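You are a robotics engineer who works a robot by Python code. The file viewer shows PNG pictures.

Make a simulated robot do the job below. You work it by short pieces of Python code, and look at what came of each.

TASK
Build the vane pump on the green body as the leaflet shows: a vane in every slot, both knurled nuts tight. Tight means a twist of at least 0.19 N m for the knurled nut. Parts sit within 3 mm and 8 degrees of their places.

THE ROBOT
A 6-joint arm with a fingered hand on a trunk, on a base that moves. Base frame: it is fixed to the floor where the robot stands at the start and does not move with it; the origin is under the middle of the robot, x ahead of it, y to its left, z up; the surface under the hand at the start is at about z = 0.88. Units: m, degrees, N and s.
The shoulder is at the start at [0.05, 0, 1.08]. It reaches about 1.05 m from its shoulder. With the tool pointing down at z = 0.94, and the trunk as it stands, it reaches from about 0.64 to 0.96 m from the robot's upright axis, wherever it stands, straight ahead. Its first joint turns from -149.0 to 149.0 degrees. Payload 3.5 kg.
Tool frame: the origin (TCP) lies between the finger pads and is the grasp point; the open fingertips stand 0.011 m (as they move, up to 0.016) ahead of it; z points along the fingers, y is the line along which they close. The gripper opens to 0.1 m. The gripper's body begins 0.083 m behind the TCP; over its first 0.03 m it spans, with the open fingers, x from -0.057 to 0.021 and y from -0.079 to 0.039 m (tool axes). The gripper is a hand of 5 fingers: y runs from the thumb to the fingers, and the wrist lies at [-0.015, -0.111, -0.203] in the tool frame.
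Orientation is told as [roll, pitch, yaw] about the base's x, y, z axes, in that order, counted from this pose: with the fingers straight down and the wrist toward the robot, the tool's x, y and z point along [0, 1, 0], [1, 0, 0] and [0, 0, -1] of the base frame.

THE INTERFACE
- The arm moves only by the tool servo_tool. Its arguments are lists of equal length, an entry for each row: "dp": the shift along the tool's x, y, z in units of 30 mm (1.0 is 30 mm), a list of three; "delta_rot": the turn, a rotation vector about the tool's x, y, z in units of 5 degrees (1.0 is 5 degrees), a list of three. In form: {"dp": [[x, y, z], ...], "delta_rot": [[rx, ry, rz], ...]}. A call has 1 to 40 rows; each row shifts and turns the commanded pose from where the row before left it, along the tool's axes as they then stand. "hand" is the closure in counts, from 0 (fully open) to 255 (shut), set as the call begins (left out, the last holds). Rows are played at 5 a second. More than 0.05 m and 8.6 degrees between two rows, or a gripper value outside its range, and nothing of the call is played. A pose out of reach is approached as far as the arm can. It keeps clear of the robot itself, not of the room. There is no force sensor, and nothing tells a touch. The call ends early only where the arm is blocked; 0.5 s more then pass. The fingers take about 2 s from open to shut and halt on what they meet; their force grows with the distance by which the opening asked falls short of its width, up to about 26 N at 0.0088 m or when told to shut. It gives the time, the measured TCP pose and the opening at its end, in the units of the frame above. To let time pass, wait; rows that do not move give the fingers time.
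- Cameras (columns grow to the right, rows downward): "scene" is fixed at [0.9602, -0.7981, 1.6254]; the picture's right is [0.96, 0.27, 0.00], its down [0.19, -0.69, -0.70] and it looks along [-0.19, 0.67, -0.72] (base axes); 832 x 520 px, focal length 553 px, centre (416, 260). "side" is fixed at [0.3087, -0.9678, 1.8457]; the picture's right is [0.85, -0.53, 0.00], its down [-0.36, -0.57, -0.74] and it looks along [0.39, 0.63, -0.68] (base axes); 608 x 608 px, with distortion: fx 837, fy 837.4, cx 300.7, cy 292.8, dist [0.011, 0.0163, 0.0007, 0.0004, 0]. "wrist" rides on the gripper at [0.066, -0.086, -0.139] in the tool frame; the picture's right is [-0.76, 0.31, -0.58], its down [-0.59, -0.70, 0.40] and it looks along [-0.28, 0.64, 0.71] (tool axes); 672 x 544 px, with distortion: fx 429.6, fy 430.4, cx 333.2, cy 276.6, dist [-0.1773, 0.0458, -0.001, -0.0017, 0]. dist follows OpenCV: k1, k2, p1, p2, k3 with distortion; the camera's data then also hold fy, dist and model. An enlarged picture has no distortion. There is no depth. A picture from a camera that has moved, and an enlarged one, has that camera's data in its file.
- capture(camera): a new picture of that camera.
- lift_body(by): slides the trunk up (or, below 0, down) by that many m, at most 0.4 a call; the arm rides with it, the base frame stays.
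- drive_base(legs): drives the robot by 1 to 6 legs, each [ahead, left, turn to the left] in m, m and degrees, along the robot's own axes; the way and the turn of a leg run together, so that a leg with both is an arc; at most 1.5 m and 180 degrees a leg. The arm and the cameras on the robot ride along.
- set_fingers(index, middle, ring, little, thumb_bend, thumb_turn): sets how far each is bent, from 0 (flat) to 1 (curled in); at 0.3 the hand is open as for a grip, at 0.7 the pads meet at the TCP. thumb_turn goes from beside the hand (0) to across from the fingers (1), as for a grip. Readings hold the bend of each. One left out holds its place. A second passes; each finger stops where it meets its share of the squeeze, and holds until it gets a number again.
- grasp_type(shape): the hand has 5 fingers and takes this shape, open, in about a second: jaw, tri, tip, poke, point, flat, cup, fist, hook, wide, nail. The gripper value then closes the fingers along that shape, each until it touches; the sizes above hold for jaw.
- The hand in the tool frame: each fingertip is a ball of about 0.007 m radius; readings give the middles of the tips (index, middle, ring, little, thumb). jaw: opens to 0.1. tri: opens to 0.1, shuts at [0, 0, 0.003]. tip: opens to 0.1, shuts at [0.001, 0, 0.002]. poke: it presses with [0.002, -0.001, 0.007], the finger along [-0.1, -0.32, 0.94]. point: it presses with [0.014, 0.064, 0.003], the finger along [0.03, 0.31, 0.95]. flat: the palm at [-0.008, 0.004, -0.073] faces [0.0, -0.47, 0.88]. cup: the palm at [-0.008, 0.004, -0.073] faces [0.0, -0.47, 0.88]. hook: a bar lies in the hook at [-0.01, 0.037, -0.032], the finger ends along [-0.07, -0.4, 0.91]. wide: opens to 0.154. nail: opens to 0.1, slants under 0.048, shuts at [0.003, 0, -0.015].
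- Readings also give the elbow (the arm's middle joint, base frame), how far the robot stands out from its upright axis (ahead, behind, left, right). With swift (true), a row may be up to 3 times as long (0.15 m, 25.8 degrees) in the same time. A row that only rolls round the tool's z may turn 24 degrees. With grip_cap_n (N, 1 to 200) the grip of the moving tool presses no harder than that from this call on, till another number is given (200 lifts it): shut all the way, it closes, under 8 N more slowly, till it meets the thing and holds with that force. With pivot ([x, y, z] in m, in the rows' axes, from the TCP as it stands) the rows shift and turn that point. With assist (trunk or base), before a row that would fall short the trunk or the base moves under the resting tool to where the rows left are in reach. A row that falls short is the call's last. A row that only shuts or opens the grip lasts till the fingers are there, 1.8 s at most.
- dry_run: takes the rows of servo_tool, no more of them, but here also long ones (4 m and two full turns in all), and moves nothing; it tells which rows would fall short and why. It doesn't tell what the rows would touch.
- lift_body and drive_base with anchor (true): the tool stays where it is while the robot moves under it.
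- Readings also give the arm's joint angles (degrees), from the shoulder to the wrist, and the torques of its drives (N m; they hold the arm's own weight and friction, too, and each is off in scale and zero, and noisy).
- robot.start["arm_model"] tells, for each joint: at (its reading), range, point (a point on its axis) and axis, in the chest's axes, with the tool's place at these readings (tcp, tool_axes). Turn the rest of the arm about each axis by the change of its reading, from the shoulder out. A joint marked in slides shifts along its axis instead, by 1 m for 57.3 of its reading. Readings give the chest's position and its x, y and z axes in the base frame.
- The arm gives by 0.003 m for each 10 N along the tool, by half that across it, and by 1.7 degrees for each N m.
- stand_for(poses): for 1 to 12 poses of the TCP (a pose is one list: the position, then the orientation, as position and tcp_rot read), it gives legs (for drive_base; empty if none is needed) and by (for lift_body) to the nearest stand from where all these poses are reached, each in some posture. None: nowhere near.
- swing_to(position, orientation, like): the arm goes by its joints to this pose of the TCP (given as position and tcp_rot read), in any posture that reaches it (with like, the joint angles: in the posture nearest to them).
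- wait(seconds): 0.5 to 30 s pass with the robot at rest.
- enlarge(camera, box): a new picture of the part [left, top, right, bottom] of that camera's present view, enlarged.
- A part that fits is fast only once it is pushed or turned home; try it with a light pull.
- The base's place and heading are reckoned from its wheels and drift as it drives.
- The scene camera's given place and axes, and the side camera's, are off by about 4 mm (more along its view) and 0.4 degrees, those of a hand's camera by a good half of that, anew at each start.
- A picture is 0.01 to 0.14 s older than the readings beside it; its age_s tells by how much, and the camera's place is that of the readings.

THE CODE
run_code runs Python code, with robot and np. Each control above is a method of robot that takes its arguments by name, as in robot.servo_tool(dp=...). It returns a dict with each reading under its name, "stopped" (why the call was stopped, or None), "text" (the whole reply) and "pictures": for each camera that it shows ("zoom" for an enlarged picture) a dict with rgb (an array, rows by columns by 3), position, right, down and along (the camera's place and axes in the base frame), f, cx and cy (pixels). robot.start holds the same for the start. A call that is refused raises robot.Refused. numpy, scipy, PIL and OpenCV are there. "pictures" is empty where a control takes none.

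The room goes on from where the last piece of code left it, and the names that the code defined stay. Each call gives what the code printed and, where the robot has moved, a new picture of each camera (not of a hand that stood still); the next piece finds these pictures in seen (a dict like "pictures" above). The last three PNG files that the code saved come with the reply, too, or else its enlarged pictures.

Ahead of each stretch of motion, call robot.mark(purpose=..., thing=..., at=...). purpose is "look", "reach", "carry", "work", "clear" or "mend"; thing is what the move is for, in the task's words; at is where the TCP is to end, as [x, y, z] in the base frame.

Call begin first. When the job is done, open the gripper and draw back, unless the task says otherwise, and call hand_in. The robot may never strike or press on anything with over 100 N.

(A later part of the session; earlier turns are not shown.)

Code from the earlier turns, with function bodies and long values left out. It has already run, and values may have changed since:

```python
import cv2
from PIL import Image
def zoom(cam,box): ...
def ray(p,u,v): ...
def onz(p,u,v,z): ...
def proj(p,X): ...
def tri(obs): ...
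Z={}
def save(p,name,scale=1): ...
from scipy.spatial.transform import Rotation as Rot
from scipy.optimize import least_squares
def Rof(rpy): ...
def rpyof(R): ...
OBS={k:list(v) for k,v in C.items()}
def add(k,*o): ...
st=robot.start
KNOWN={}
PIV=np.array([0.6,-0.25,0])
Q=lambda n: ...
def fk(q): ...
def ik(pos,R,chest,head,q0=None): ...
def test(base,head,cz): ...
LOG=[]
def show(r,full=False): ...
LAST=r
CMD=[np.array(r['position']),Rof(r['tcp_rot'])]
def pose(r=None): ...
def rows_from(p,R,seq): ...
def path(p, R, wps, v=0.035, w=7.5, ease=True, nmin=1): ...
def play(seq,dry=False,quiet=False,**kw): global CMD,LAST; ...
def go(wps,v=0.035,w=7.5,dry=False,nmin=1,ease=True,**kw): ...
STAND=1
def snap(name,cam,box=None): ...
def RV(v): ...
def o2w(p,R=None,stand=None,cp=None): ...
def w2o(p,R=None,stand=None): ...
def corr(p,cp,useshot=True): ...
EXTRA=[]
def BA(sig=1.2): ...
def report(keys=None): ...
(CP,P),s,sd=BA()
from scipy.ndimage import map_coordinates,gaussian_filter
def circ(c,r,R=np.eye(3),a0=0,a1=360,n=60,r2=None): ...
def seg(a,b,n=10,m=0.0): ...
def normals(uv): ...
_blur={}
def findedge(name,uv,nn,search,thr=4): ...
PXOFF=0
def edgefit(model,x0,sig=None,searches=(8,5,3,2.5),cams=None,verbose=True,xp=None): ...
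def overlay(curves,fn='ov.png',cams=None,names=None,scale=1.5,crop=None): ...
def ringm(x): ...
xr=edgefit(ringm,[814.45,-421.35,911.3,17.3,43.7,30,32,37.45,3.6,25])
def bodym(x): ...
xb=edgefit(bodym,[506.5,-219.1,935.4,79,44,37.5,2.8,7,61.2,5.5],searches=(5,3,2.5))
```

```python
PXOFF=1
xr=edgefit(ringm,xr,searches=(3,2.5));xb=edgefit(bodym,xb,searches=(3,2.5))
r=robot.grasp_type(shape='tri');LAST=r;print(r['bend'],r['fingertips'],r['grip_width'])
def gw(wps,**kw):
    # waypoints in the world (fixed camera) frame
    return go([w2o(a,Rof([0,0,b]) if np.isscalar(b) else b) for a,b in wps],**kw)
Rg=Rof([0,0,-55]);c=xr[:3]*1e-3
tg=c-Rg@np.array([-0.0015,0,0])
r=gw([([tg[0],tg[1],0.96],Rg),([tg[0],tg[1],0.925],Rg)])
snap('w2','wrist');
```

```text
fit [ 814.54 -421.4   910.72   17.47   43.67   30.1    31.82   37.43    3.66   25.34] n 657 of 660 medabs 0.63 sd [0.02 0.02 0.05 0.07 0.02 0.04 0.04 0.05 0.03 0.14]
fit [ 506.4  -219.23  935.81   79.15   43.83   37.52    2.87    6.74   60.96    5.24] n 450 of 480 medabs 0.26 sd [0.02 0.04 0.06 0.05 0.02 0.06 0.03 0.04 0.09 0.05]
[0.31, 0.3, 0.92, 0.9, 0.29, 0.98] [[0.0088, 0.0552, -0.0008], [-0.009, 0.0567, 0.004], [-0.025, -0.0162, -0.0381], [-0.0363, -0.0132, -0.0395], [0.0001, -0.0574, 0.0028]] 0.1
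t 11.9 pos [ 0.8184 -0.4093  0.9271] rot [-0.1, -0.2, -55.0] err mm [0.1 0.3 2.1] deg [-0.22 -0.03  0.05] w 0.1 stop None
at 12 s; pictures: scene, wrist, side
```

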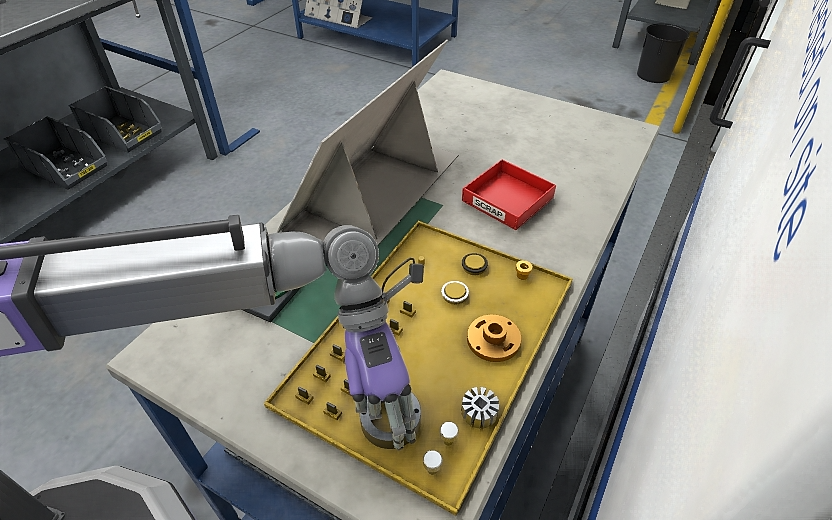

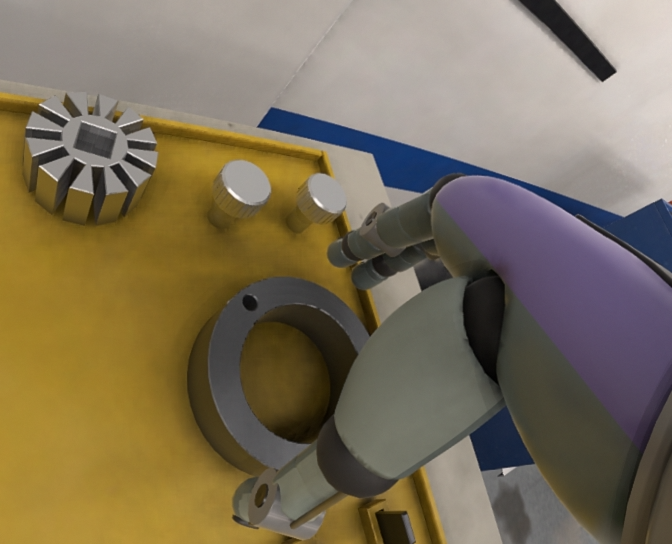

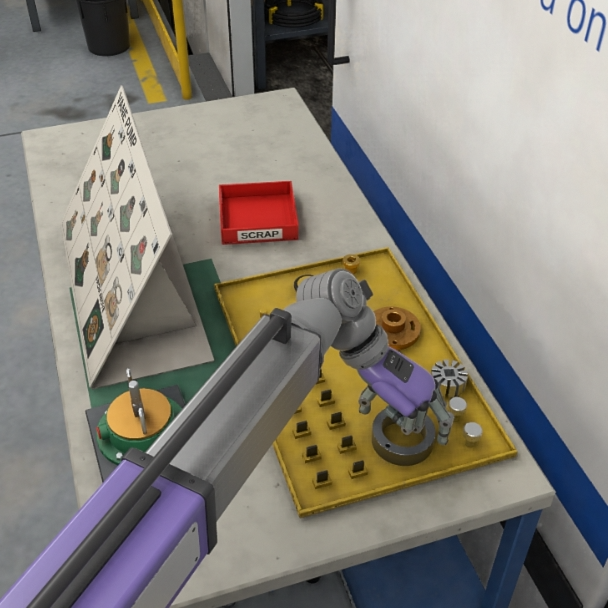

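```python
print(LAST['text'])
snap('w2a','wrist',[170,265,400,480]);snap('w2b','wrist',[15,80,185,235]);snap('w2c','wrist',[195,140,365,290])
```

```text
time_s: 11.9
position: [0.8184, -0.4093, 0.9271]
tcp_rot: [-0.1, -0.2, -55.0]
grip_width: 0.1
shape: tri
bend: [0.31, 0.3, 0.94, 0.96, 0.29, 0.98]
fingertips: [[0.0088, 0.0552, -0.0008], [-0.009, 0.0567, 0.004], [-0.0236, -0.0159, -0.0414], [-0.034, -0.0158, -0.049], [0.0001, -0.0574, 0.0028]]
joint angles: [-31.2, 86.7, 0.0, 12.6, -37.2, -84.4, 88.1]
joint torques: [-0.61, 19.03, -0.84, -1.96, -0.61, 0.22, 0.04]
elbow: [0.6579, -0.3762, 1.1359]
joints allow a turn about the tool's z of: [50.0, -200.0]
trunk travel left (down, up): [-0.666, 0.044]
robot x, y, heading: [0.0866, -0.6778, -1.0]
stands out: [0.777, 0.348, 0.428, 0.31]
chest position: [0.0871, -0.6769, 1.1711]
chest axes: [[0.9998, -0.019, -0.0009], [0.019, 0.9998, -0.0015], [0.0009, 0.0015, 1.0]]
at 12 s; pictures: 042_zoom.png, 043_zoom.png, 044_zoom.png
```

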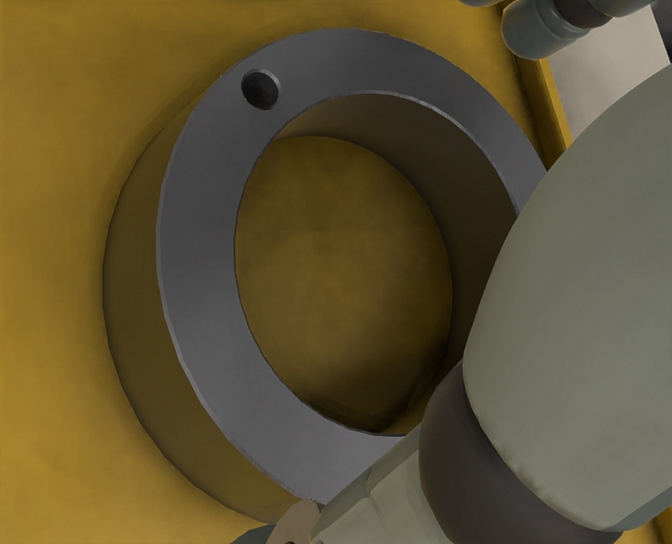

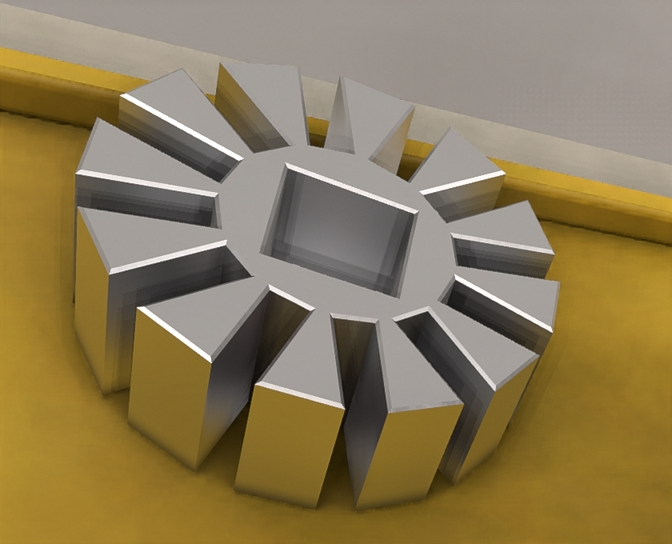

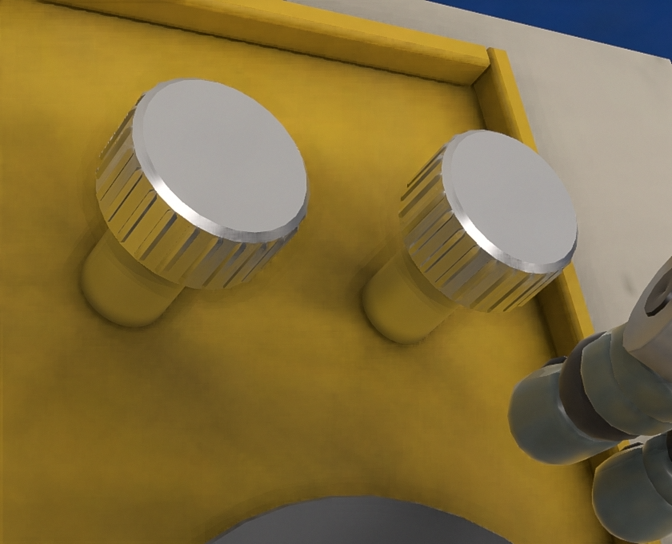

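```python
add('ring_h2',('w2a',261.5,89));add('nut1',('w2c',225.5,154));add('nut2',('w2c',514.5,196))
add('rot_a',('w2b',260,257));add('rot_b',('w2b',286,163));add('rot_c',('w2b',419,211));add('rot_d',('w2b',398,298))
(CP,P),s,sd=BA();print(s.cost,sd[:21]);report(['ring_h1','ring_h2','nut1','nut2','rot_a','rot_b','rot_c','rot_d','v9','shaft_top'])
def rotor_curves(c,R,h=7.6,w=2.5,ri=14,ro=27,sq=True,slots=range(12),outer=True):
    o=[];T=lambda pts:c+np.array(pts)*1e-3@R.T
    if sq:
        for k in range(4):
            Rk=RV([0,0,90*k]);o.append(T(seg([h,-h,0],[h,h,0],8,.12)@Rk.T))
    xo=np.sqrt(ro**2-w**2)
    for k in slots:
        Rk=RV([0,0,30*k])
        for sg in(1,-1): o.append(T(seg([ri,sg*w,0],[xo,sg*w,0],7,.12)@Rk.T))
        o.append(T(seg([ri,-w,0],[ri,w,0],3,.3)@Rk.T))
        if outer: o.append(T(seg([xo,w,0],RV([0,0,30])@[xo,-w,0],5,.2)@Rk.T))
    return o
def rotm(x,views=['w2b','w1b','ring_sc']):
    return [(n,cv) for n in views for cv in rotor_curves(x[:3]*1e-3,RV([0,0,x[3]]),*x[4:8])]
c=np.mean([P['rot_'+k] for k in 'abcd'],0);d=P['rot_b']-P['rot_a']+P['rot_c']-P['rot_d'];print(c,np.degrees(np.arctan2(d[1],d[0])),np.linalg.norm(d)/2)
xo=edgefit(rotm,[*(c*1e3),np.degrees(np.arctan2(d[1],d[0])),7.5,2.5,13.5,27.5],searches=(10,6,4,3));overlay(rotm(xo,['w2b']),'ov.png',scale=2)
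```

```text
21.069243020721302 [2.0773 2.1491 3.4031 0.1291 0.1248 0.1401 2.4717 2.1648 4.2553 0.1056 0.1125 0.1383 1.8655 1.314  1.1981 0.1342 0.1398 0.1188 1.8543 2.0489 0.1951]
scene [-1.09 -1.12  2.63  0.3  -0.09  0.01]
side [-0.91 -0.74  1.55 -0.26 -0.17 -0.09]
wrist [ 1.44  0.91  0.61  0.03  0.13 -0.04]
st1 [ -2.29 -10.34  -0.  ]
sh-1 [ 0.06 -0.13  0.33 -0.01 -0.08  0.02]
sh1 [-0.11 -0.41 -0.09 -0.03  0.03 -0.01]
sh2 [ 0.11  0.4  -0.18  0.04 -0.01  0.01]
ring_h1 [ 0.7782 -0.4323  0.9124] [[-0.1, -0.1], [-1.4, -0.1], [-0.1, -0.5], [0.5, -0.1]]
ring_h2 [ 0.8497 -0.4101  0.9124] [[0.6, -0.0], [-0.4, 0.1], [-0.8, -0.1], [-0.0, -0.4], [0.4, -0.0], [0.2, 0.5]]
nut1 [ 0.9022 -0.4301  0.9213] [[1.0, -0.4], [0.2, -0.6], [0.2, -0.8], [0.7, 1.3], [0.1, 0.3]]
nut2 [ 0.8907 -0.4765  0.9213] [[-0.2, -0.5], [1.5, -0.2], [-0.1, 0.1], [0.8, 1.0], [-0.5, 0.0]]
rot_a [ 0.9324 -0.3626  0.9115] [[-1.1, 0.8], [-0.3, 0.3], [-0.7, -0.7], [0.1, -0.2]]
rot_b [ 0.946  -0.3697  0.9122] [[-0.2, -0.0], [1.2, -0.8], [-0.5, -0.6], [0.2, 0.6]]
rot_c [ 0.939  -0.3834  0.9123] [[-0.4, 0.3], [0.2, 1.9], [-0.3, -0.7]]
rot_d [ 0.9254 -0.376   0.9123] [[-0.3, 0.3], [-0.2, 0.5], [-0.0, -0.3]]
v9 [ 0.7496 -0.3482  0.9132] [[-0.1, -0.2], [0.7, 0.5], [-0.2, 0.1]]
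shaft_top [ 0.5069 -0.2194  0.9975] [[0.2, -1.2], [0.2, 0.6]]
[ 0.9357 -0.3729  0.912 ] -27.937825872007302 0.015396884900796506
fit [ 935.62 -372.9   911.8   -27.77    7.38    3.08   13.51   27.08] n 583 of 888 medabs 0.90 sd [0.03 0.02 0.05 0.06 0.02 0.02 0.03 0.03]
at 12 s; pictures: ov.png
```

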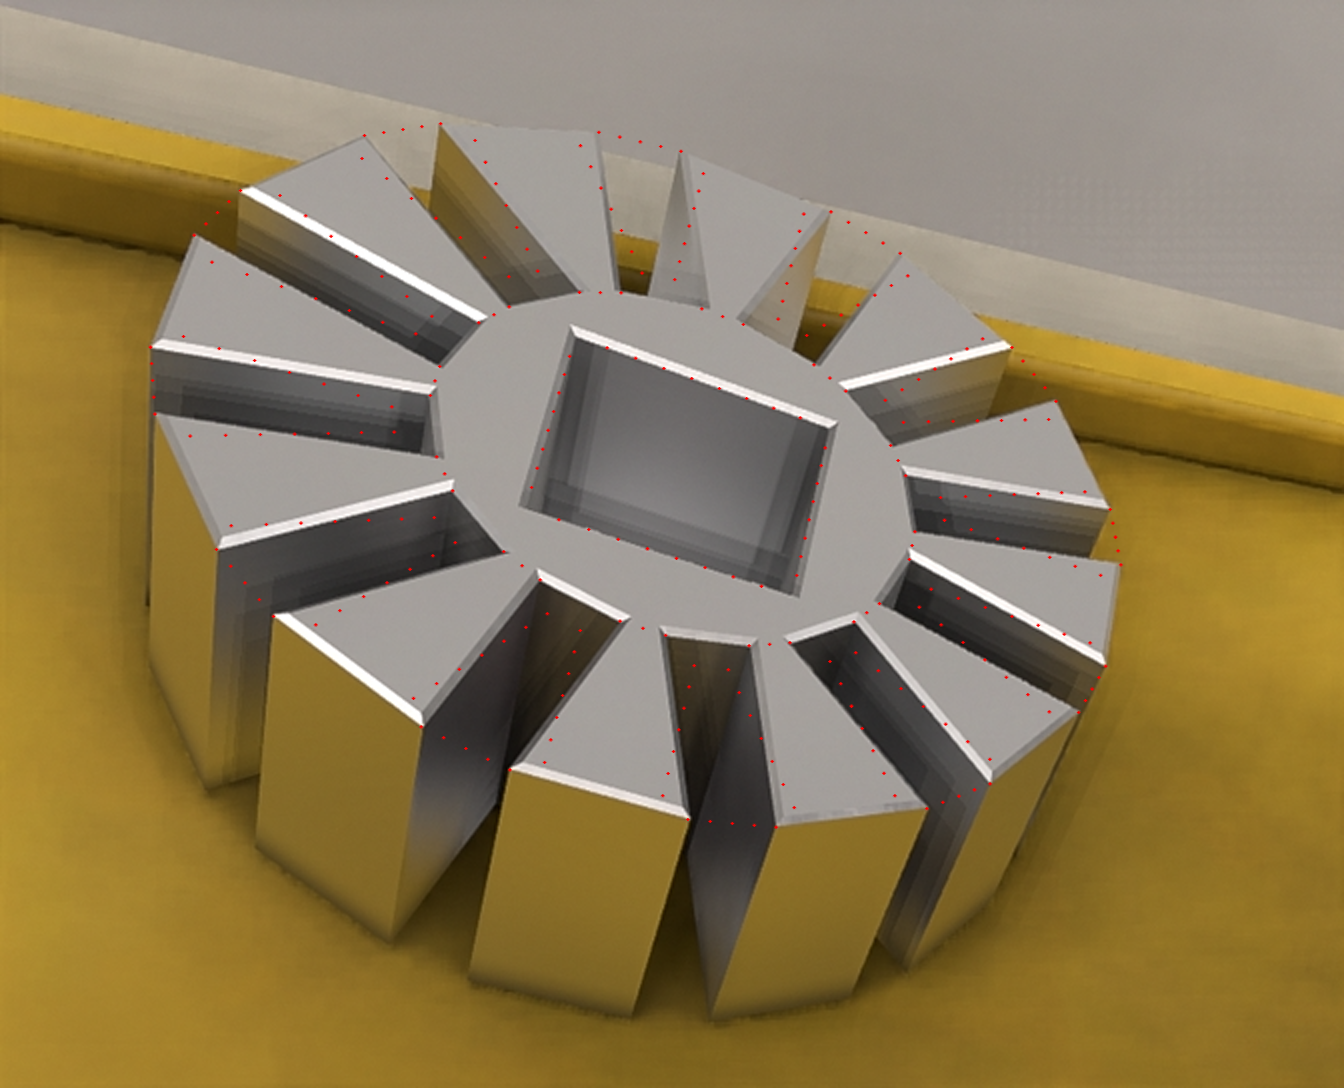

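```python
def rotor_curves(c,R,h=7.4,w=2.4,ri=13.5,ro=27.5,sq=True,slots=range(12),outer=True):
    o=[];T=lambda pts:c+np.array(pts)*1e-3@R.T
    if sq:
        for k in range(4):
            Rk=RV([0,0,90*k]);o.append(T(seg([h,-h,0],[h,h,0],8,.12)@Rk.T))
    xo=np.sqrt(ro**2-w**2)
    for k in slots:
        Rk=RV([0,0,15+30*k])
        for sg in(1,-1): o.append(T(seg([ri,sg*w,0],[xo,sg*w,0],7,.12)@Rk.T))
        o.append(T(seg([ri,-w,0],[ri,w,0],3,.3)@Rk.T))
        if outer: o.append(T(seg([xo,w,0],RV([0,0,30])@[xo,-w,0],5,.2)@Rk.T))
    return o
xo=edgefit(rotm,[935.62,-372.9,911.8,-27.77,7.38,2.4,13.3,27.4],searches=(8,6,4,3));overlay(rotm(xo,['w2b']),'ov.png',scale=1.5)
xr=edgefit(ringm,xr,searches=(6,3,2.5));xb=edgefit(bodym,xb,searches=(6,3,2.5))
c=xr[:3]*1e-3
r=gw([([c[0],c[1],c[2]-0.0115],Rg)],v=0.015)
r=go([(CMD[0],CMD[1])],hand=255);print(r['text'])
```

```text
fit [ 935.57 -372.88  911.86  -27.67    7.38    2.38   13.4    26.86] n 884 of 888 medabs 0.24 sd [0.02 0.01 0.03 0.03 0.02 0.01 0.02 0.02]
fit [ 814.03 -421.24  911.77   17.45   43.57   30.01   31.77   37.32    3.63   25.23] n 656 of 660 medabs 0.61 sd [0.02 0.02 0.05 0.07 0.02 0.04 0.04 0.05 0.03 0.13]
fit [ 506.63 -219.35  936.8    79.13   43.74   37.44    2.86    6.72   60.8     5.23] n 450 of 480 medabs 0.27 sd [0.02 0.04 0.06 0.06 0.03 0.06 0.03 0.04 0.09 0.05]
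t 12.9 pos [ 0.8168 -0.4124  0.9024] rot [-0.1, -0.2, -55.0] err mm [ 0.5 -1.5  2.1] deg [-0.22 -0.03 -0.  ] w 0.1 stop None
t 14.4 pos [ 0.8171 -0.4118  0.9037] rot [0.0, -0.4, -55.0] err mm [ 0.8 -0.9  3.4] deg [-0.33 -0.23 -0.  ] w 0.0877 stop None
time_s: 14.4
position: [0.8171, -0.4118, 0.9037]
tcp_rot: [0.0, -0.4, -55.0]
grip_width: 0.0877
shape: tri
bend: [0.37, 0.38, 0.97, 1.0, 0.34, 0.98]
fingertips: [[0.0103, 0.0479, 0.002], [-0.0092, 0.0456, 0.0052], [-0.0239, -0.0184, -0.0459], [-0.0326, -0.0166, -0.0552], [0.0009, -0.0495, 0.0041]]
joint angles: [-31.1, 84.8, 0.0, 12.6, -37.4, -82.9, 89.2]
joint torques: [-3.3, 16.85, -0.91, -3.65, 0.57, -0.15, -0.14]
elbow: [0.6535, -0.3806, 1.1184]
joints allow a turn about the tool's z of: [60.0, -200.0]
trunk travel left (down, up): [-0.666, 0.044]
robot x, y, heading: [0.0866, -0.6779, -1.0]
stands out: [0.771, 0.348, 0.425, 0.31]
chest position: [0.0872, -0.6774, 1.1711]
chest axes: [[0.9998, -0.0192, -0.0009], [0.0192, 0.9998, -0.0011], [0.0009, 0.0011, 1.0]]
at 14 s; pictures: scene, wrist, side, ov.png
```

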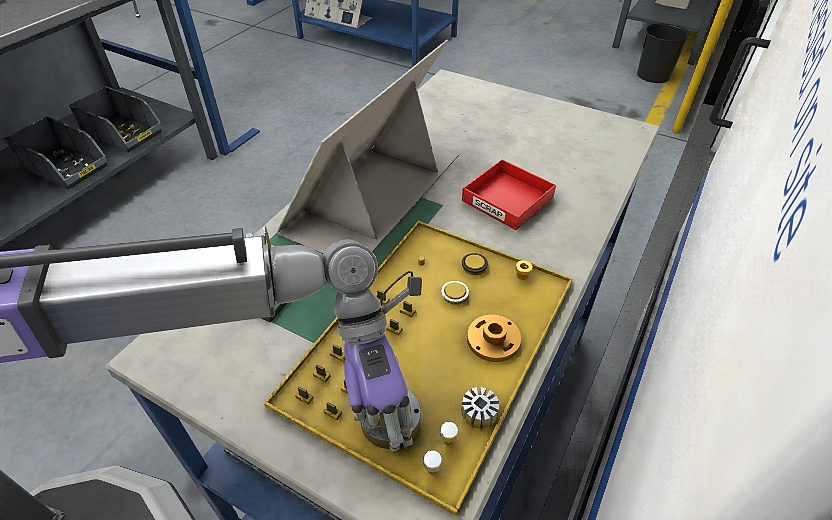

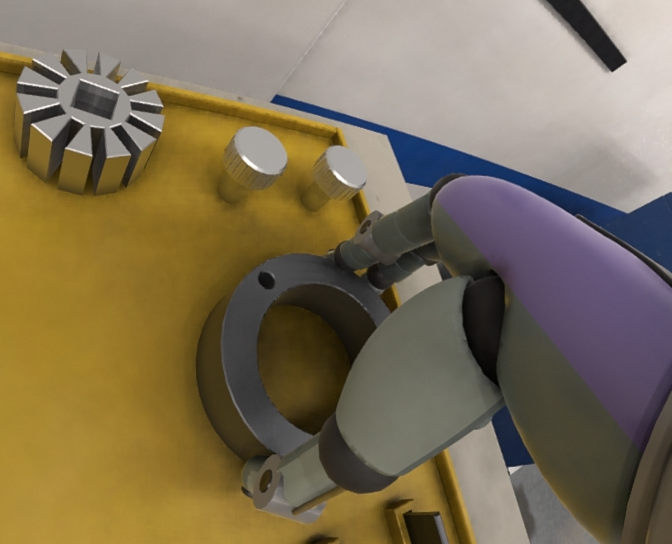

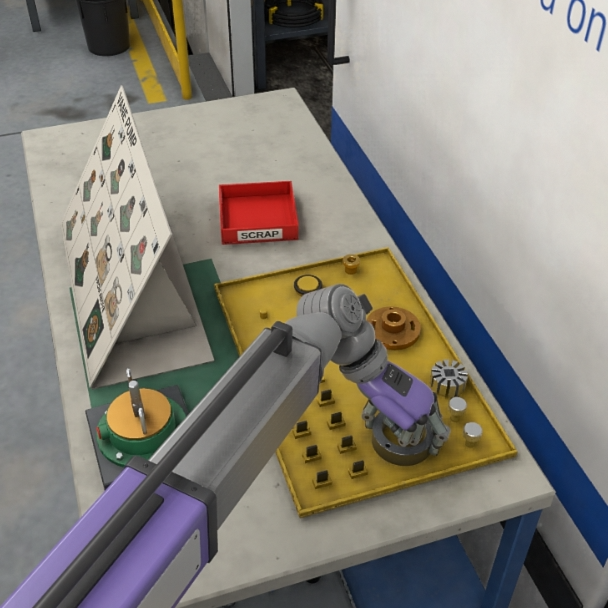

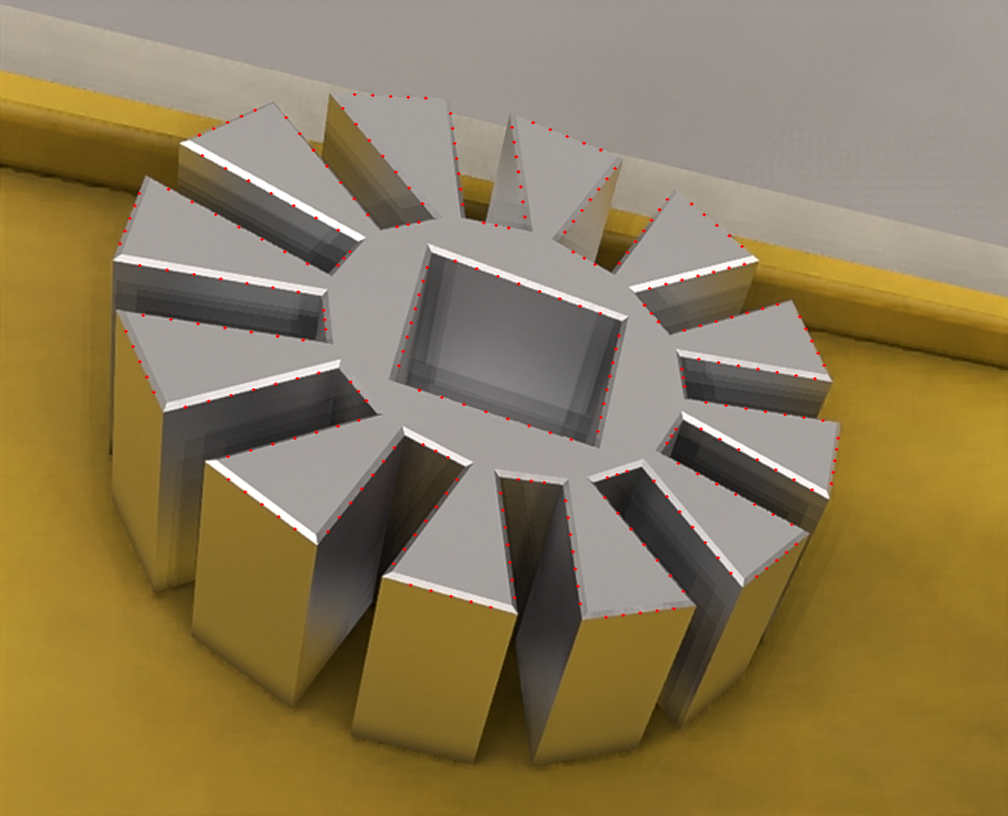

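```python
snap('w3a','wrist',[180,240,400,480])
robot.mark(purpose='carry',thing='cam ring',at=[0.509,-0.209,0.95])
r=go([(CMD[0]+[0,0,0.05],CMD[1])],v=0.015);print(r['fingertips'],r['joint torques'])
snap('w4a','wrist',[180,240,400,480])
def box(cam,X,h):
    uv=proj(corr(Z['S0'+cam],CP),X)[0];return [uv[0]-h,uv[1]-h*(1 if cam=='side' else .625),uv[0]+h,uv[1]+h*(1 if cam=='side' else .625)]
pw=o2w(pose()[0])
snap('sc4','scene',box('scene',pw,70));snap('sd4','side',box('side',pw,51))
```

```text
t 15.9 pos [ 0.815  -0.4121  0.9478] rot [-0.2, -0.1, -54.9] err mm [-1.3 -1.2 -2.5] deg [-0.2   0.11  0.1 ] w 0.0888 stop None
[[0.0103, 0.0479, 0.002], [-0.0094, 0.0462, 0.0047], [-0.0229, -0.0186, -0.0556], [-0.0321, -0.0169, -0.0629], [-0.0009, -0.0478, 0.0037]] [0.41, 23.25, -1.15, -1.26, -1.44, 0.24, 0.02]
at 16 s; pictures: scene, wrist, side, 050_zoom.png, 051_zoom.png, 052_zoom.png
```

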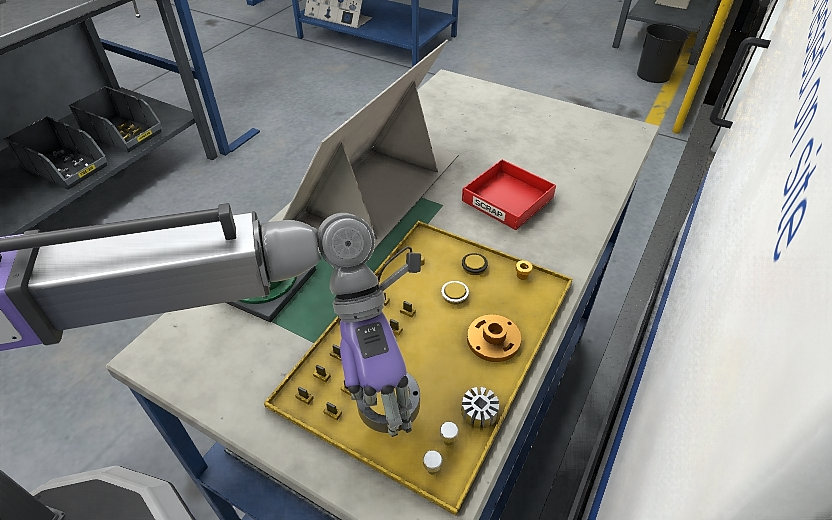

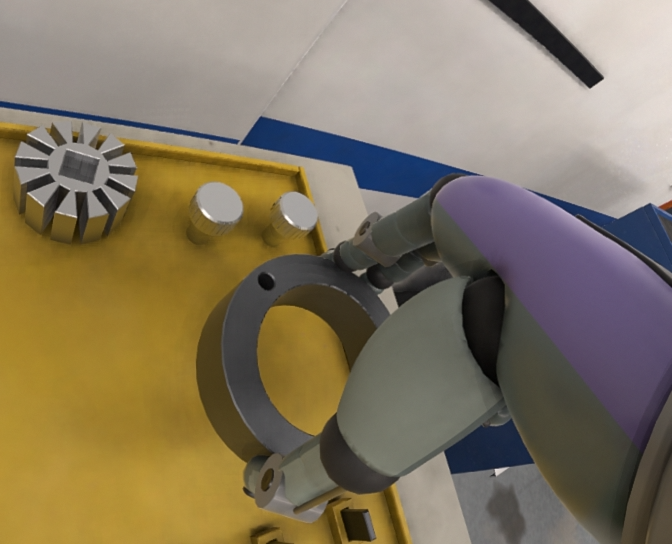

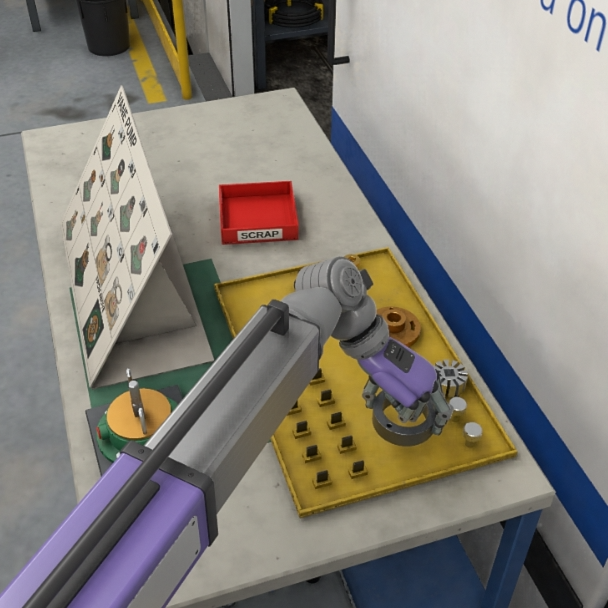

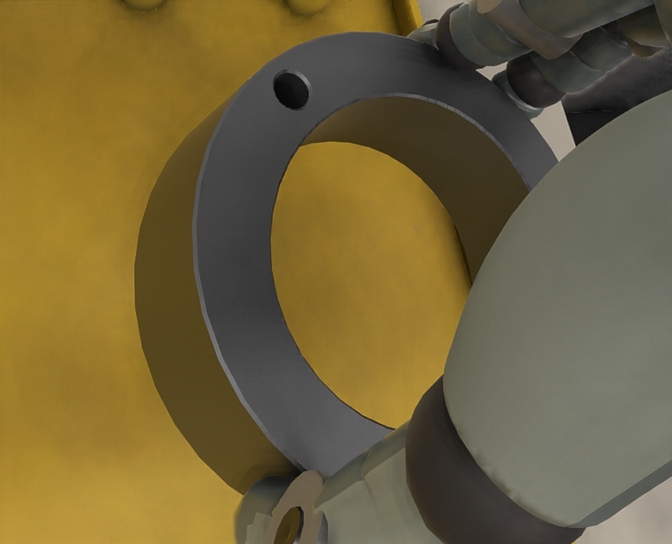

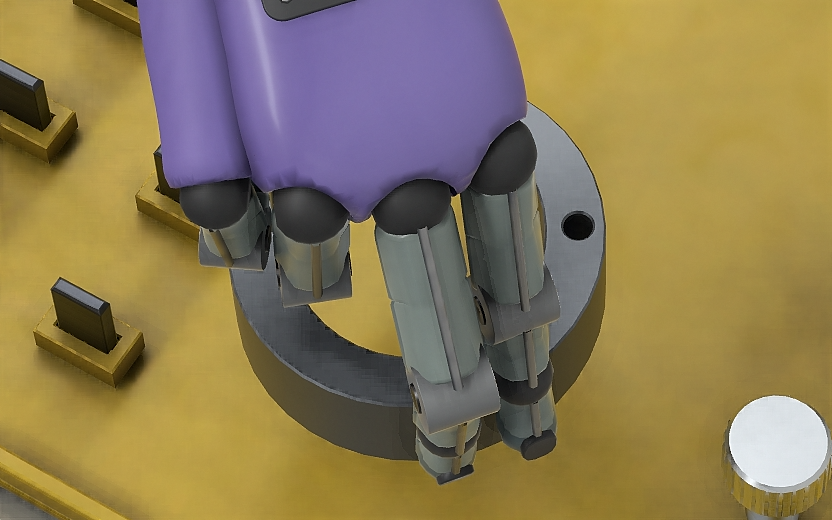

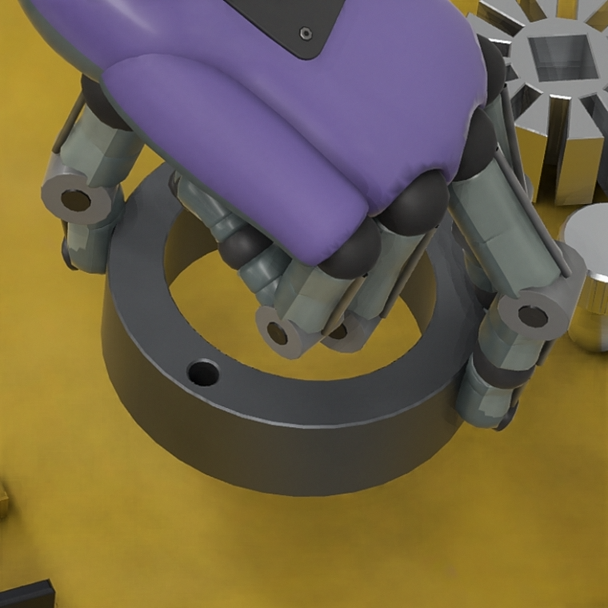

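```python
def toolcam(name):
    # camera of a picture expressed in the tool frame
    q=corr(Z[name],CP,useshot=False);p,R=o2w(*Z[name]['tcp'],stand=Z[name]['stand'])
    q['position']=R.T@(q['position']-p)
    for k in('right','down','along'): q[k]=R.T@q[k]
    return q
for nm,a,b in [('litPIP',(233,248),(288,328)),('ringPIP',(315,283),(345,326)),('midPIP',(455,398),(545,300))]:
    print(nm,tri([(toolcam('sc4'),*a),(toolcam('sd4'),*b)]))
def onplane(q,u,v,ax,val):
    o,d=ray(q,u,v);return o+d*(val-o[ax])/d[ax]
for x in(-0.035,-0.04): print('litDIP',onplane(toolcam('sd4'),240,245,0,x))
RING=dict(R=43.6,a=30.0,b=31.8,d=37.4,r=3.65,h=25.2)
def ring_curves(c,R,cam):
    o=[circ(c,RING['R']*1e-3,R,n=120),circ(c,RING['a']*1e-3,R,r2=RING['b']*1e-3,n=90)]
    for sg in(1,-1): o.append(circ(c+R@[sg*RING['d']*1e-3,0,0],RING['r']*1e-3,R,n=24))
    d=R.T@(cam['position']-c);a=np.degrees(np.arctan2(d[1],d[0]));cb=c-R@[0,0,RING['h']*1e-3]
    o.append(circ(cb,RING['R']*1e-3,R,a0=a-65,a1=a+65,n=40))
    o.append(circ(cb,RING['a']*1e-3,R,r2=RING['b']*1e-3,a0=a+140,a1=a+220,n=20))
    return o
def polymask(name,*polys):
    m=np.zeros(Z[name]['rgb'].shape[:2],np.uint8)
    for p in polys: cv2.fillPoly(m,[np.int32(p)],1)
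    Z[name]['mask']=m>0
FLIP=np.diag([1,-1,-1.])
def heldfit(curvefn,name,x0,sig=None,**kw):
    q=toolcam(name)
    m=lambda x:[(name,cv) for cv in curvefn(x[:3]*1e-3,RV([x[3],x[4],0])@FLIP@RV([0,0,x[5]]),q)]
    x=edgefit(m,x0,sig=sig,cams={name:q},**kw);overlay(m(x),'ov.png',cams={name:q});return x
def inhand(x): return x[:3]*1e-3,RV([x[3],x[4],0])@FLIP@RV([0,0,x[5]])
hm=[[(672,80),(560,150),(470,260),(435,370),(400,420),(300,465),(235,480),(225,544),(672,544)],[(400,0),(400,40),(480,90),(540,130),(672,100),(672,0)]]
polymask('w3a',*hm);polymask('w4a',*hm)
x3=heldfit(ring_curves,'w3a',[0,0,-8,0,0,-17.5],searches=(15,8,4,3))
x4=heldfit(ring_curves,'w4a',x3,searches=(8,4,3))
p,R=o2w(*Z['w3a']['tcp']);print('expected in tool',R.T@(xr[:3]*1e-3-p),R.T@[0,0,1], inhand(x3)[1][:,2])
```

```text
litPIP (array([-0.0429,  0.0076, -0.0424]), [0.0008308390574861373, 0.0008308390574861881])
ringPIP (array([-0.0276,  0.0162, -0.0311]), [9.144440271177151e-05, 9.144440271180063e-05])
midPIP (array([-0.0075,  0.0553, -0.036 ]), [3.7348920775093035e-05, 3.7348920775043535e-05])
litDIP [-0.035  -0.0075 -0.0556]
litDIP [-0.04   -0.0063 -0.0617]
fit [ -0.02  -0.67  -9.51   0.73  -0.09 -17.89] n 170 of 318 medabs 0.60 sd [0.04 0.1  0.2  0.13 0.14 0.18]
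fit [  1.25  -1.89  -9.92   0.93   0.57 -16.37] n 169 of 318 medabs 0.57 sd [0.04 0.1  0.19 0.12 0.14 0.18]
expected in tool [-0.0001 -0.0011 -0.0081] [-0.     0.007 -1.   ] [ 0.0016  0.0127 -0.9999]
at 16 s; pictures: ov.png
```

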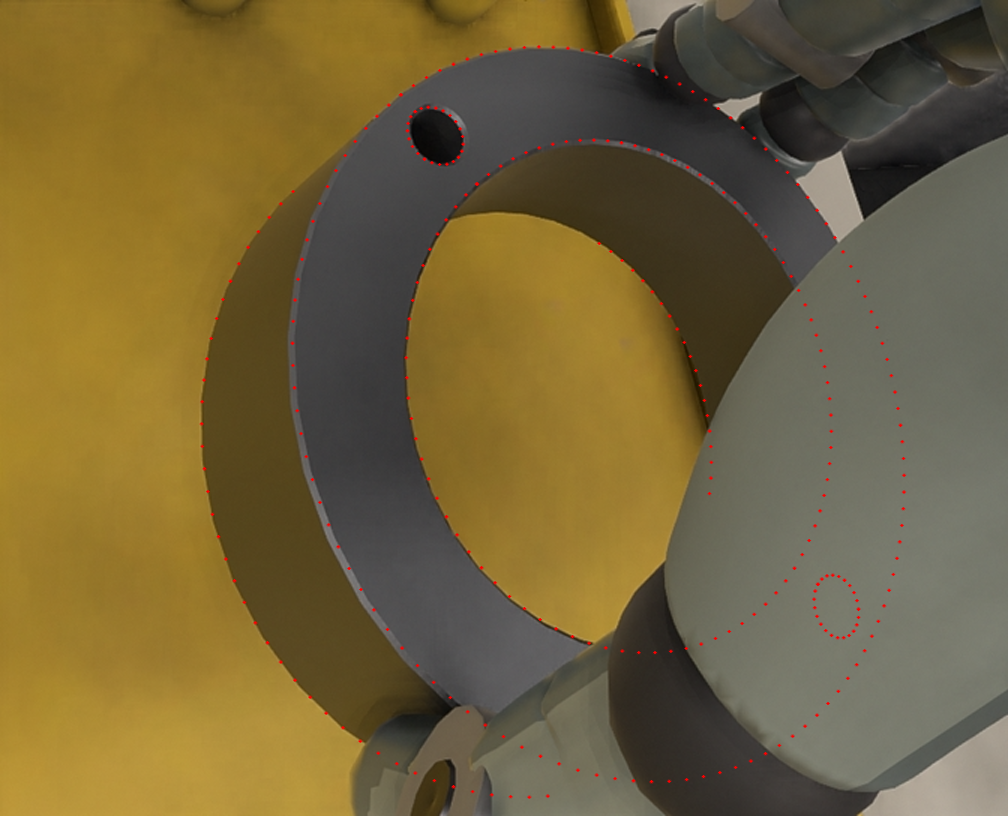

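```python
PUMP=xb[:2]*1e-3
Rp=Rof([0,0,6.2]);off=Rp@np.array([0.0006,-0.0012,0])
tg=np.array([*PUMP,0])-off
r=gw([([0.76,-0.385,1.02],-45),([tg[0]+0.04,tg[1]-0.03,1.045],0),([tg[0],tg[1],1.035],Rp),([tg[0],tg[1],1.010],Rp)],v=0.03)
print(r['fingertips'])
snap('w5a','wrist',[150,240,400,500])
pw=np.array([*PUMP,0.985])
snap('sc5','scene',box('scene',pw,70));snap('sd5','side',box('side',pw,51))
```

```text
t 19.6 pos [ 0.508  -0.2095  1.0102] rot [0.0, -0.2, 6.4] err mm [-2.2 -0.   0.2] deg [ 0.02 -0.2   0.2 ] w 0.0888 stop None
[[0.0086, 0.049, 0.0024], [-0.0094, 0.0462, 0.0047], [-0.0229, -0.0186, -0.0556], [-0.0321, -0.0169, -0.0629], [-0.0009, -0.0478, 0.0037]]
at 20 s; pictures: scene, wrist, side, 055_zoom.png, 056_zoom.png, 057_zoom.png
```

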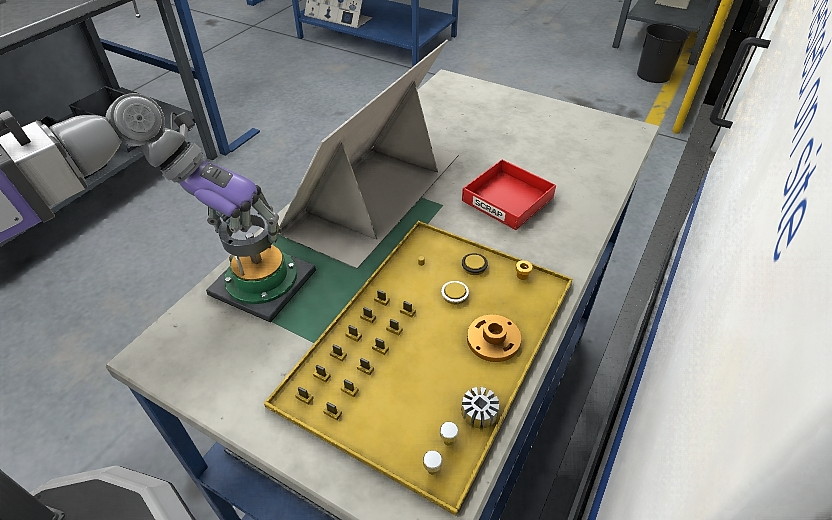

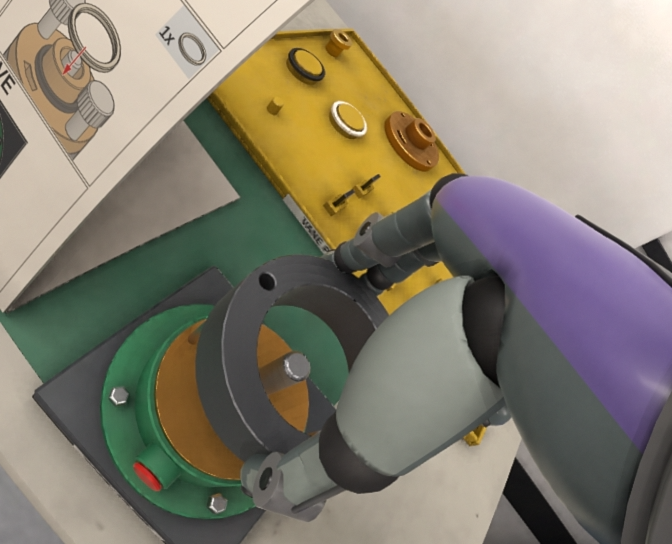

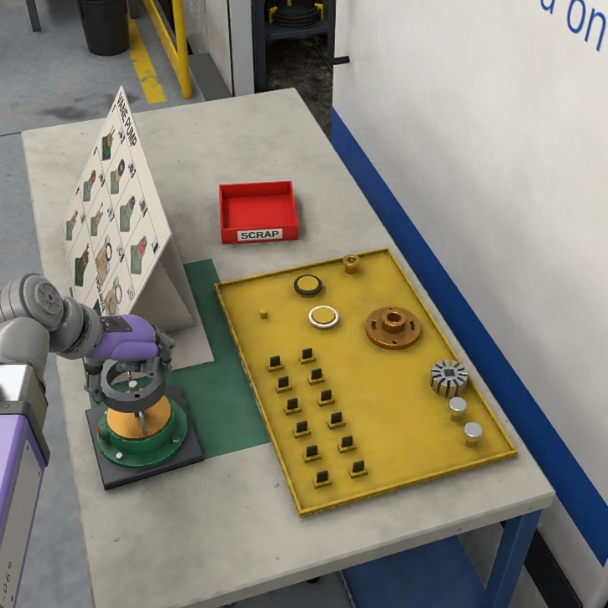

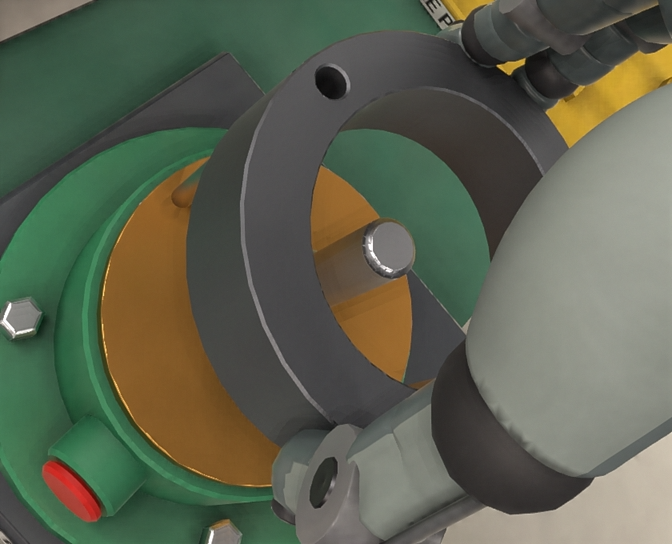

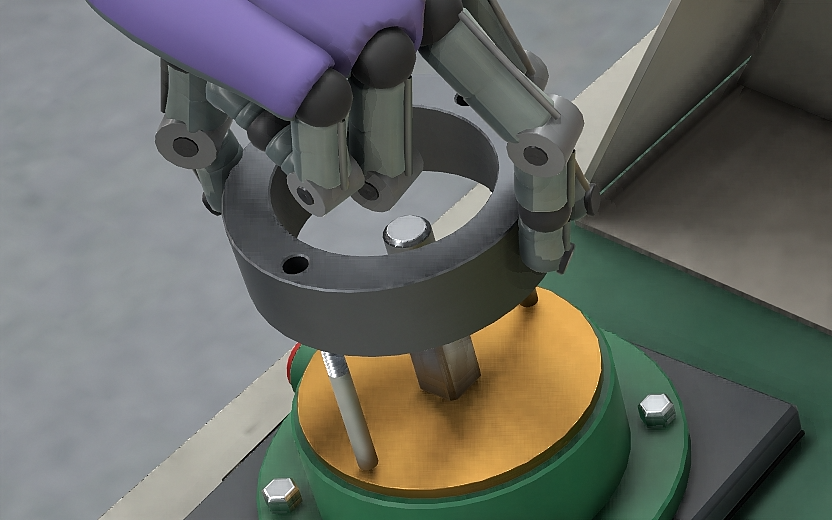

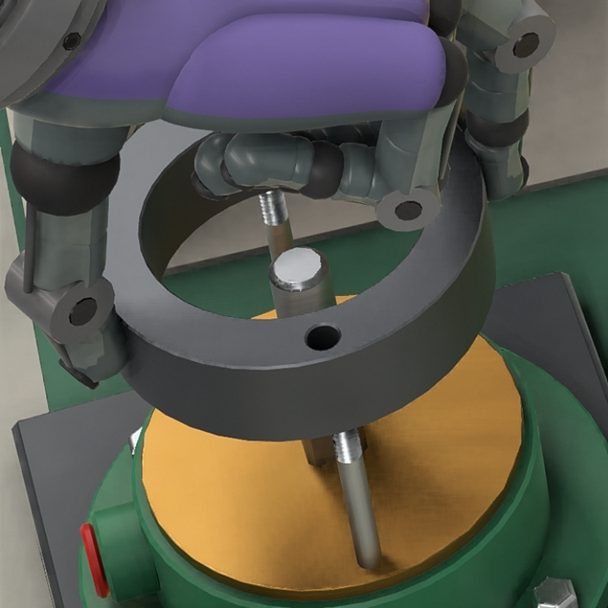

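```python
snap('w5b','wrist',[25,340,265,544]);snap('w5c','wrist',[260,20,450,180]);snap('w5d','wrist',[0,0,240,200])
```

```text
at 20 s; pictures: 059_zoom.png, 060_zoom.png, 061_zoom.png
```

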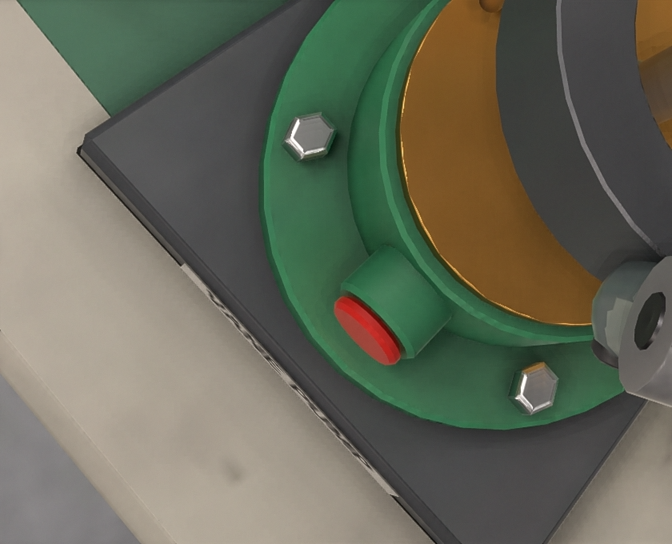

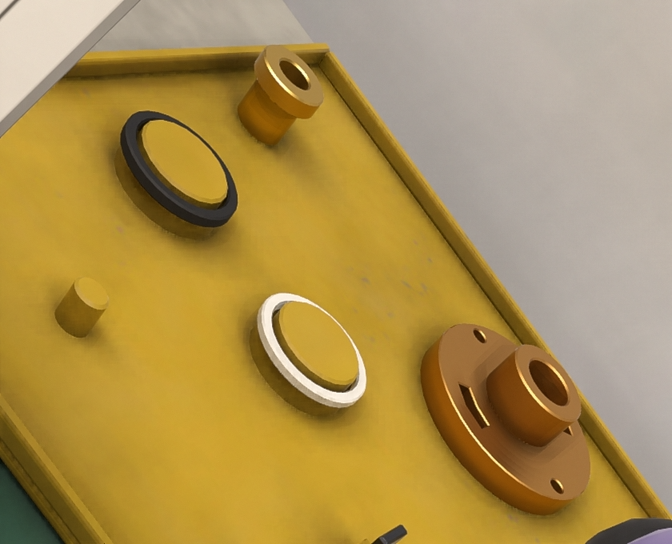

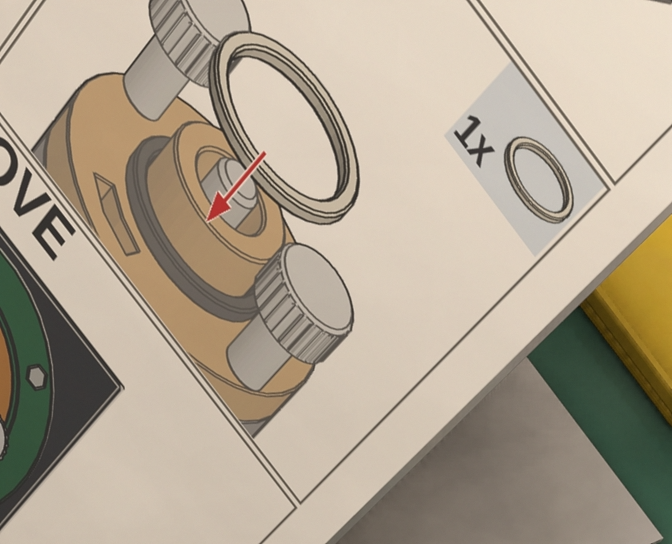

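```python
add('shaft_top',('w5a',390,244.5));add('bolt1',('w5b',537,391));add('bush',('w5c',295,74));add('oring_peg',('w5c',186,162));add('wring_peg',('w5c',319,343))
add('cov_h2',('w5c',480,335.5));add('cov_h1',('w5c',557,486));add('cov_top',('w5c',547.5,383))
(CP,P),s,sd=BA();print(s.cost,sd[:21]);report(['shaft_top','bolt1','bush','oring_peg','wring_peg','cov_h1','cov_h2','cov_top','rot_a','v9'])
xb=edgefit(bodym,xb,searches=(8,4,2.5));PUMP=xb[:2]*1e-3
polymask('w5a',[(672,80),(570,140),(490,260),(455,345),(425,385),(330,420),(270,435),(265,544),(672,544)],[(430,0),(430,40),(510,90),(560,130),(672,100),(672,0)])
polymask('sc5',[(100,0),(620,0),(610,280),(520,280),(500,140),(425,80),(425,215),(290,220),(245,160),(225,215),(150,200)])
polymask('sd5',[(0,0),(608,0),(540,205),(485,205),(450,150),(445,235),(375,235),(195,205),(185,135),(125,135),(110,290),(130,390),(0,400)])
def worldfit(curvefn,names,x0,sig=None,**kw):
    cams={n:corr(Z[n],CP) for n in names}
    m=lambda x:[(n,cv) for n in names for cv in curvefn(x[:3]*1e-3,RV([x[3],x[4],0])@RV([0,0,x[5]]),cams[n])]
    x=edgefit(m,x0,sig=sig,cams=cams,**kw);overlay(m(x),'ov.png',cams=cams,scale=1);return x
p,R=o2w(*pose());c0=p+R@inhand(x4)[0]
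xw=worldfit(ring_curves,['sc5','sd5','w5a'],[*(c0*1e3),0,0,79],searches=(12,8,4,3))
xw2=worldfit(ring_curves,['sc5','sd5'],xw,searches=(4,3))
print(c0,xb[:4])
```

```text
25.51483000619843 [1.9423 1.9529 2.544  0.1161 0.1146 0.122  2.3586 2.2343 3.1723 0.1023 0.1024 0.1153 1.8336 1.2519 1.064  0.1205 0.1152 0.1101 1.4253 1.536  0.1678]
scene [ 0.03 -0.45  0.    0.28 -0.18  0.08]
side [-0.79 -1.41 -1.93 -0.33 -0.14 -0.05]
wrist [ 3.28  2.05  1.42  0.04  0.09 -0.05]
st1 [ -0.99 -10.74   0.09]
sh-1 [-0.01 -0.06  0.34  0.01 -0.1  -0.01]
sh1 [-0.51 -0.28  0.05 -0.01  0.04 -0.06]
sh2 [ 0.16  0.28 -0.2   0.04 -0.   -0.01]
sh6 [ 0.26 -0.   -0.15 -0.02 -0.01  0.18]
shaft_top [ 0.5064 -0.2204  0.9976] [[0.8, -1.3], [0.2, 0.3], [0.0, 0.6]]
bolt1 [ 0.4595 -0.2522  0.9091] [[-0.7, 0.3], [-0.6, -0.0], [0.3, -0.7]]
bush [ 0.9582 -0.0832  0.9122] [[-0.4, -0.1], [0.0, 0.1], [0.2, -0.7], [-0.1, 0.3]]
oring_peg [ 0.8688 -0.0845  0.9004] [[-0.4, -0.4], [0.4, 1.0], [0.7, -0.6], [-0.9, -0.1]]
wring_peg [ 0.8499 -0.1621  0.9004] [[-0.3, -0.2], [0.2, -0.3], [0.1, 0.0]]
cov_h1 [ 0.9125 -0.2706  0.8984] [[0.1, -0.3], [0.1, -0.0], [0.1, 0.3]]
cov_h2 [ 0.9531 -0.2075  0.8984] [[0.5, -0.8], [0.0, 1.0], [0.0, 0.1]]
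cov_top [ 0.933  -0.2386  0.9156] [[0.2, -0.2], [-0.1, 1.4], [0.2, -0.7]]
rot_a [ 0.9327 -0.3643  0.9109] [[-0.9, 0.9], [-0.7, 0.4], [-0.6, -0.7], [0.1, -0.3]]
v9 [ 0.7494 -0.35    0.9132] [[-0.2, -0.1], [0.8, 0.5], [-0.2, 0.1]]
fit [ 505.95 -220.71  936.98   79.09   43.82   37.5     2.86    6.74   60.99    5.22] n 449 of 480 medabs 0.32 sd [0.02 0.04 0.06 0.05 0.03 0.06 0.03 0.04 0.09 0.05]
fit [ 505.31 -222.7  1017.75    1.67   -0.24   78.83] n 504 of 954 medabs 0.66 sd [0.03 0.02 0.04 0.06 0.07 0.11]
fit [ 505.15 -222.7  1017.7     1.62    0.02   78.9 ] n 334 of 636 medabs 0.59 sd [0.04 0.07 0.08 0.08 0.14 0.14]
[ 0.5049 -0.2194  1.0201] [ 505.9504 -220.7054  936.9754   79.0932]
at 20 s; pictures: ov.png
```

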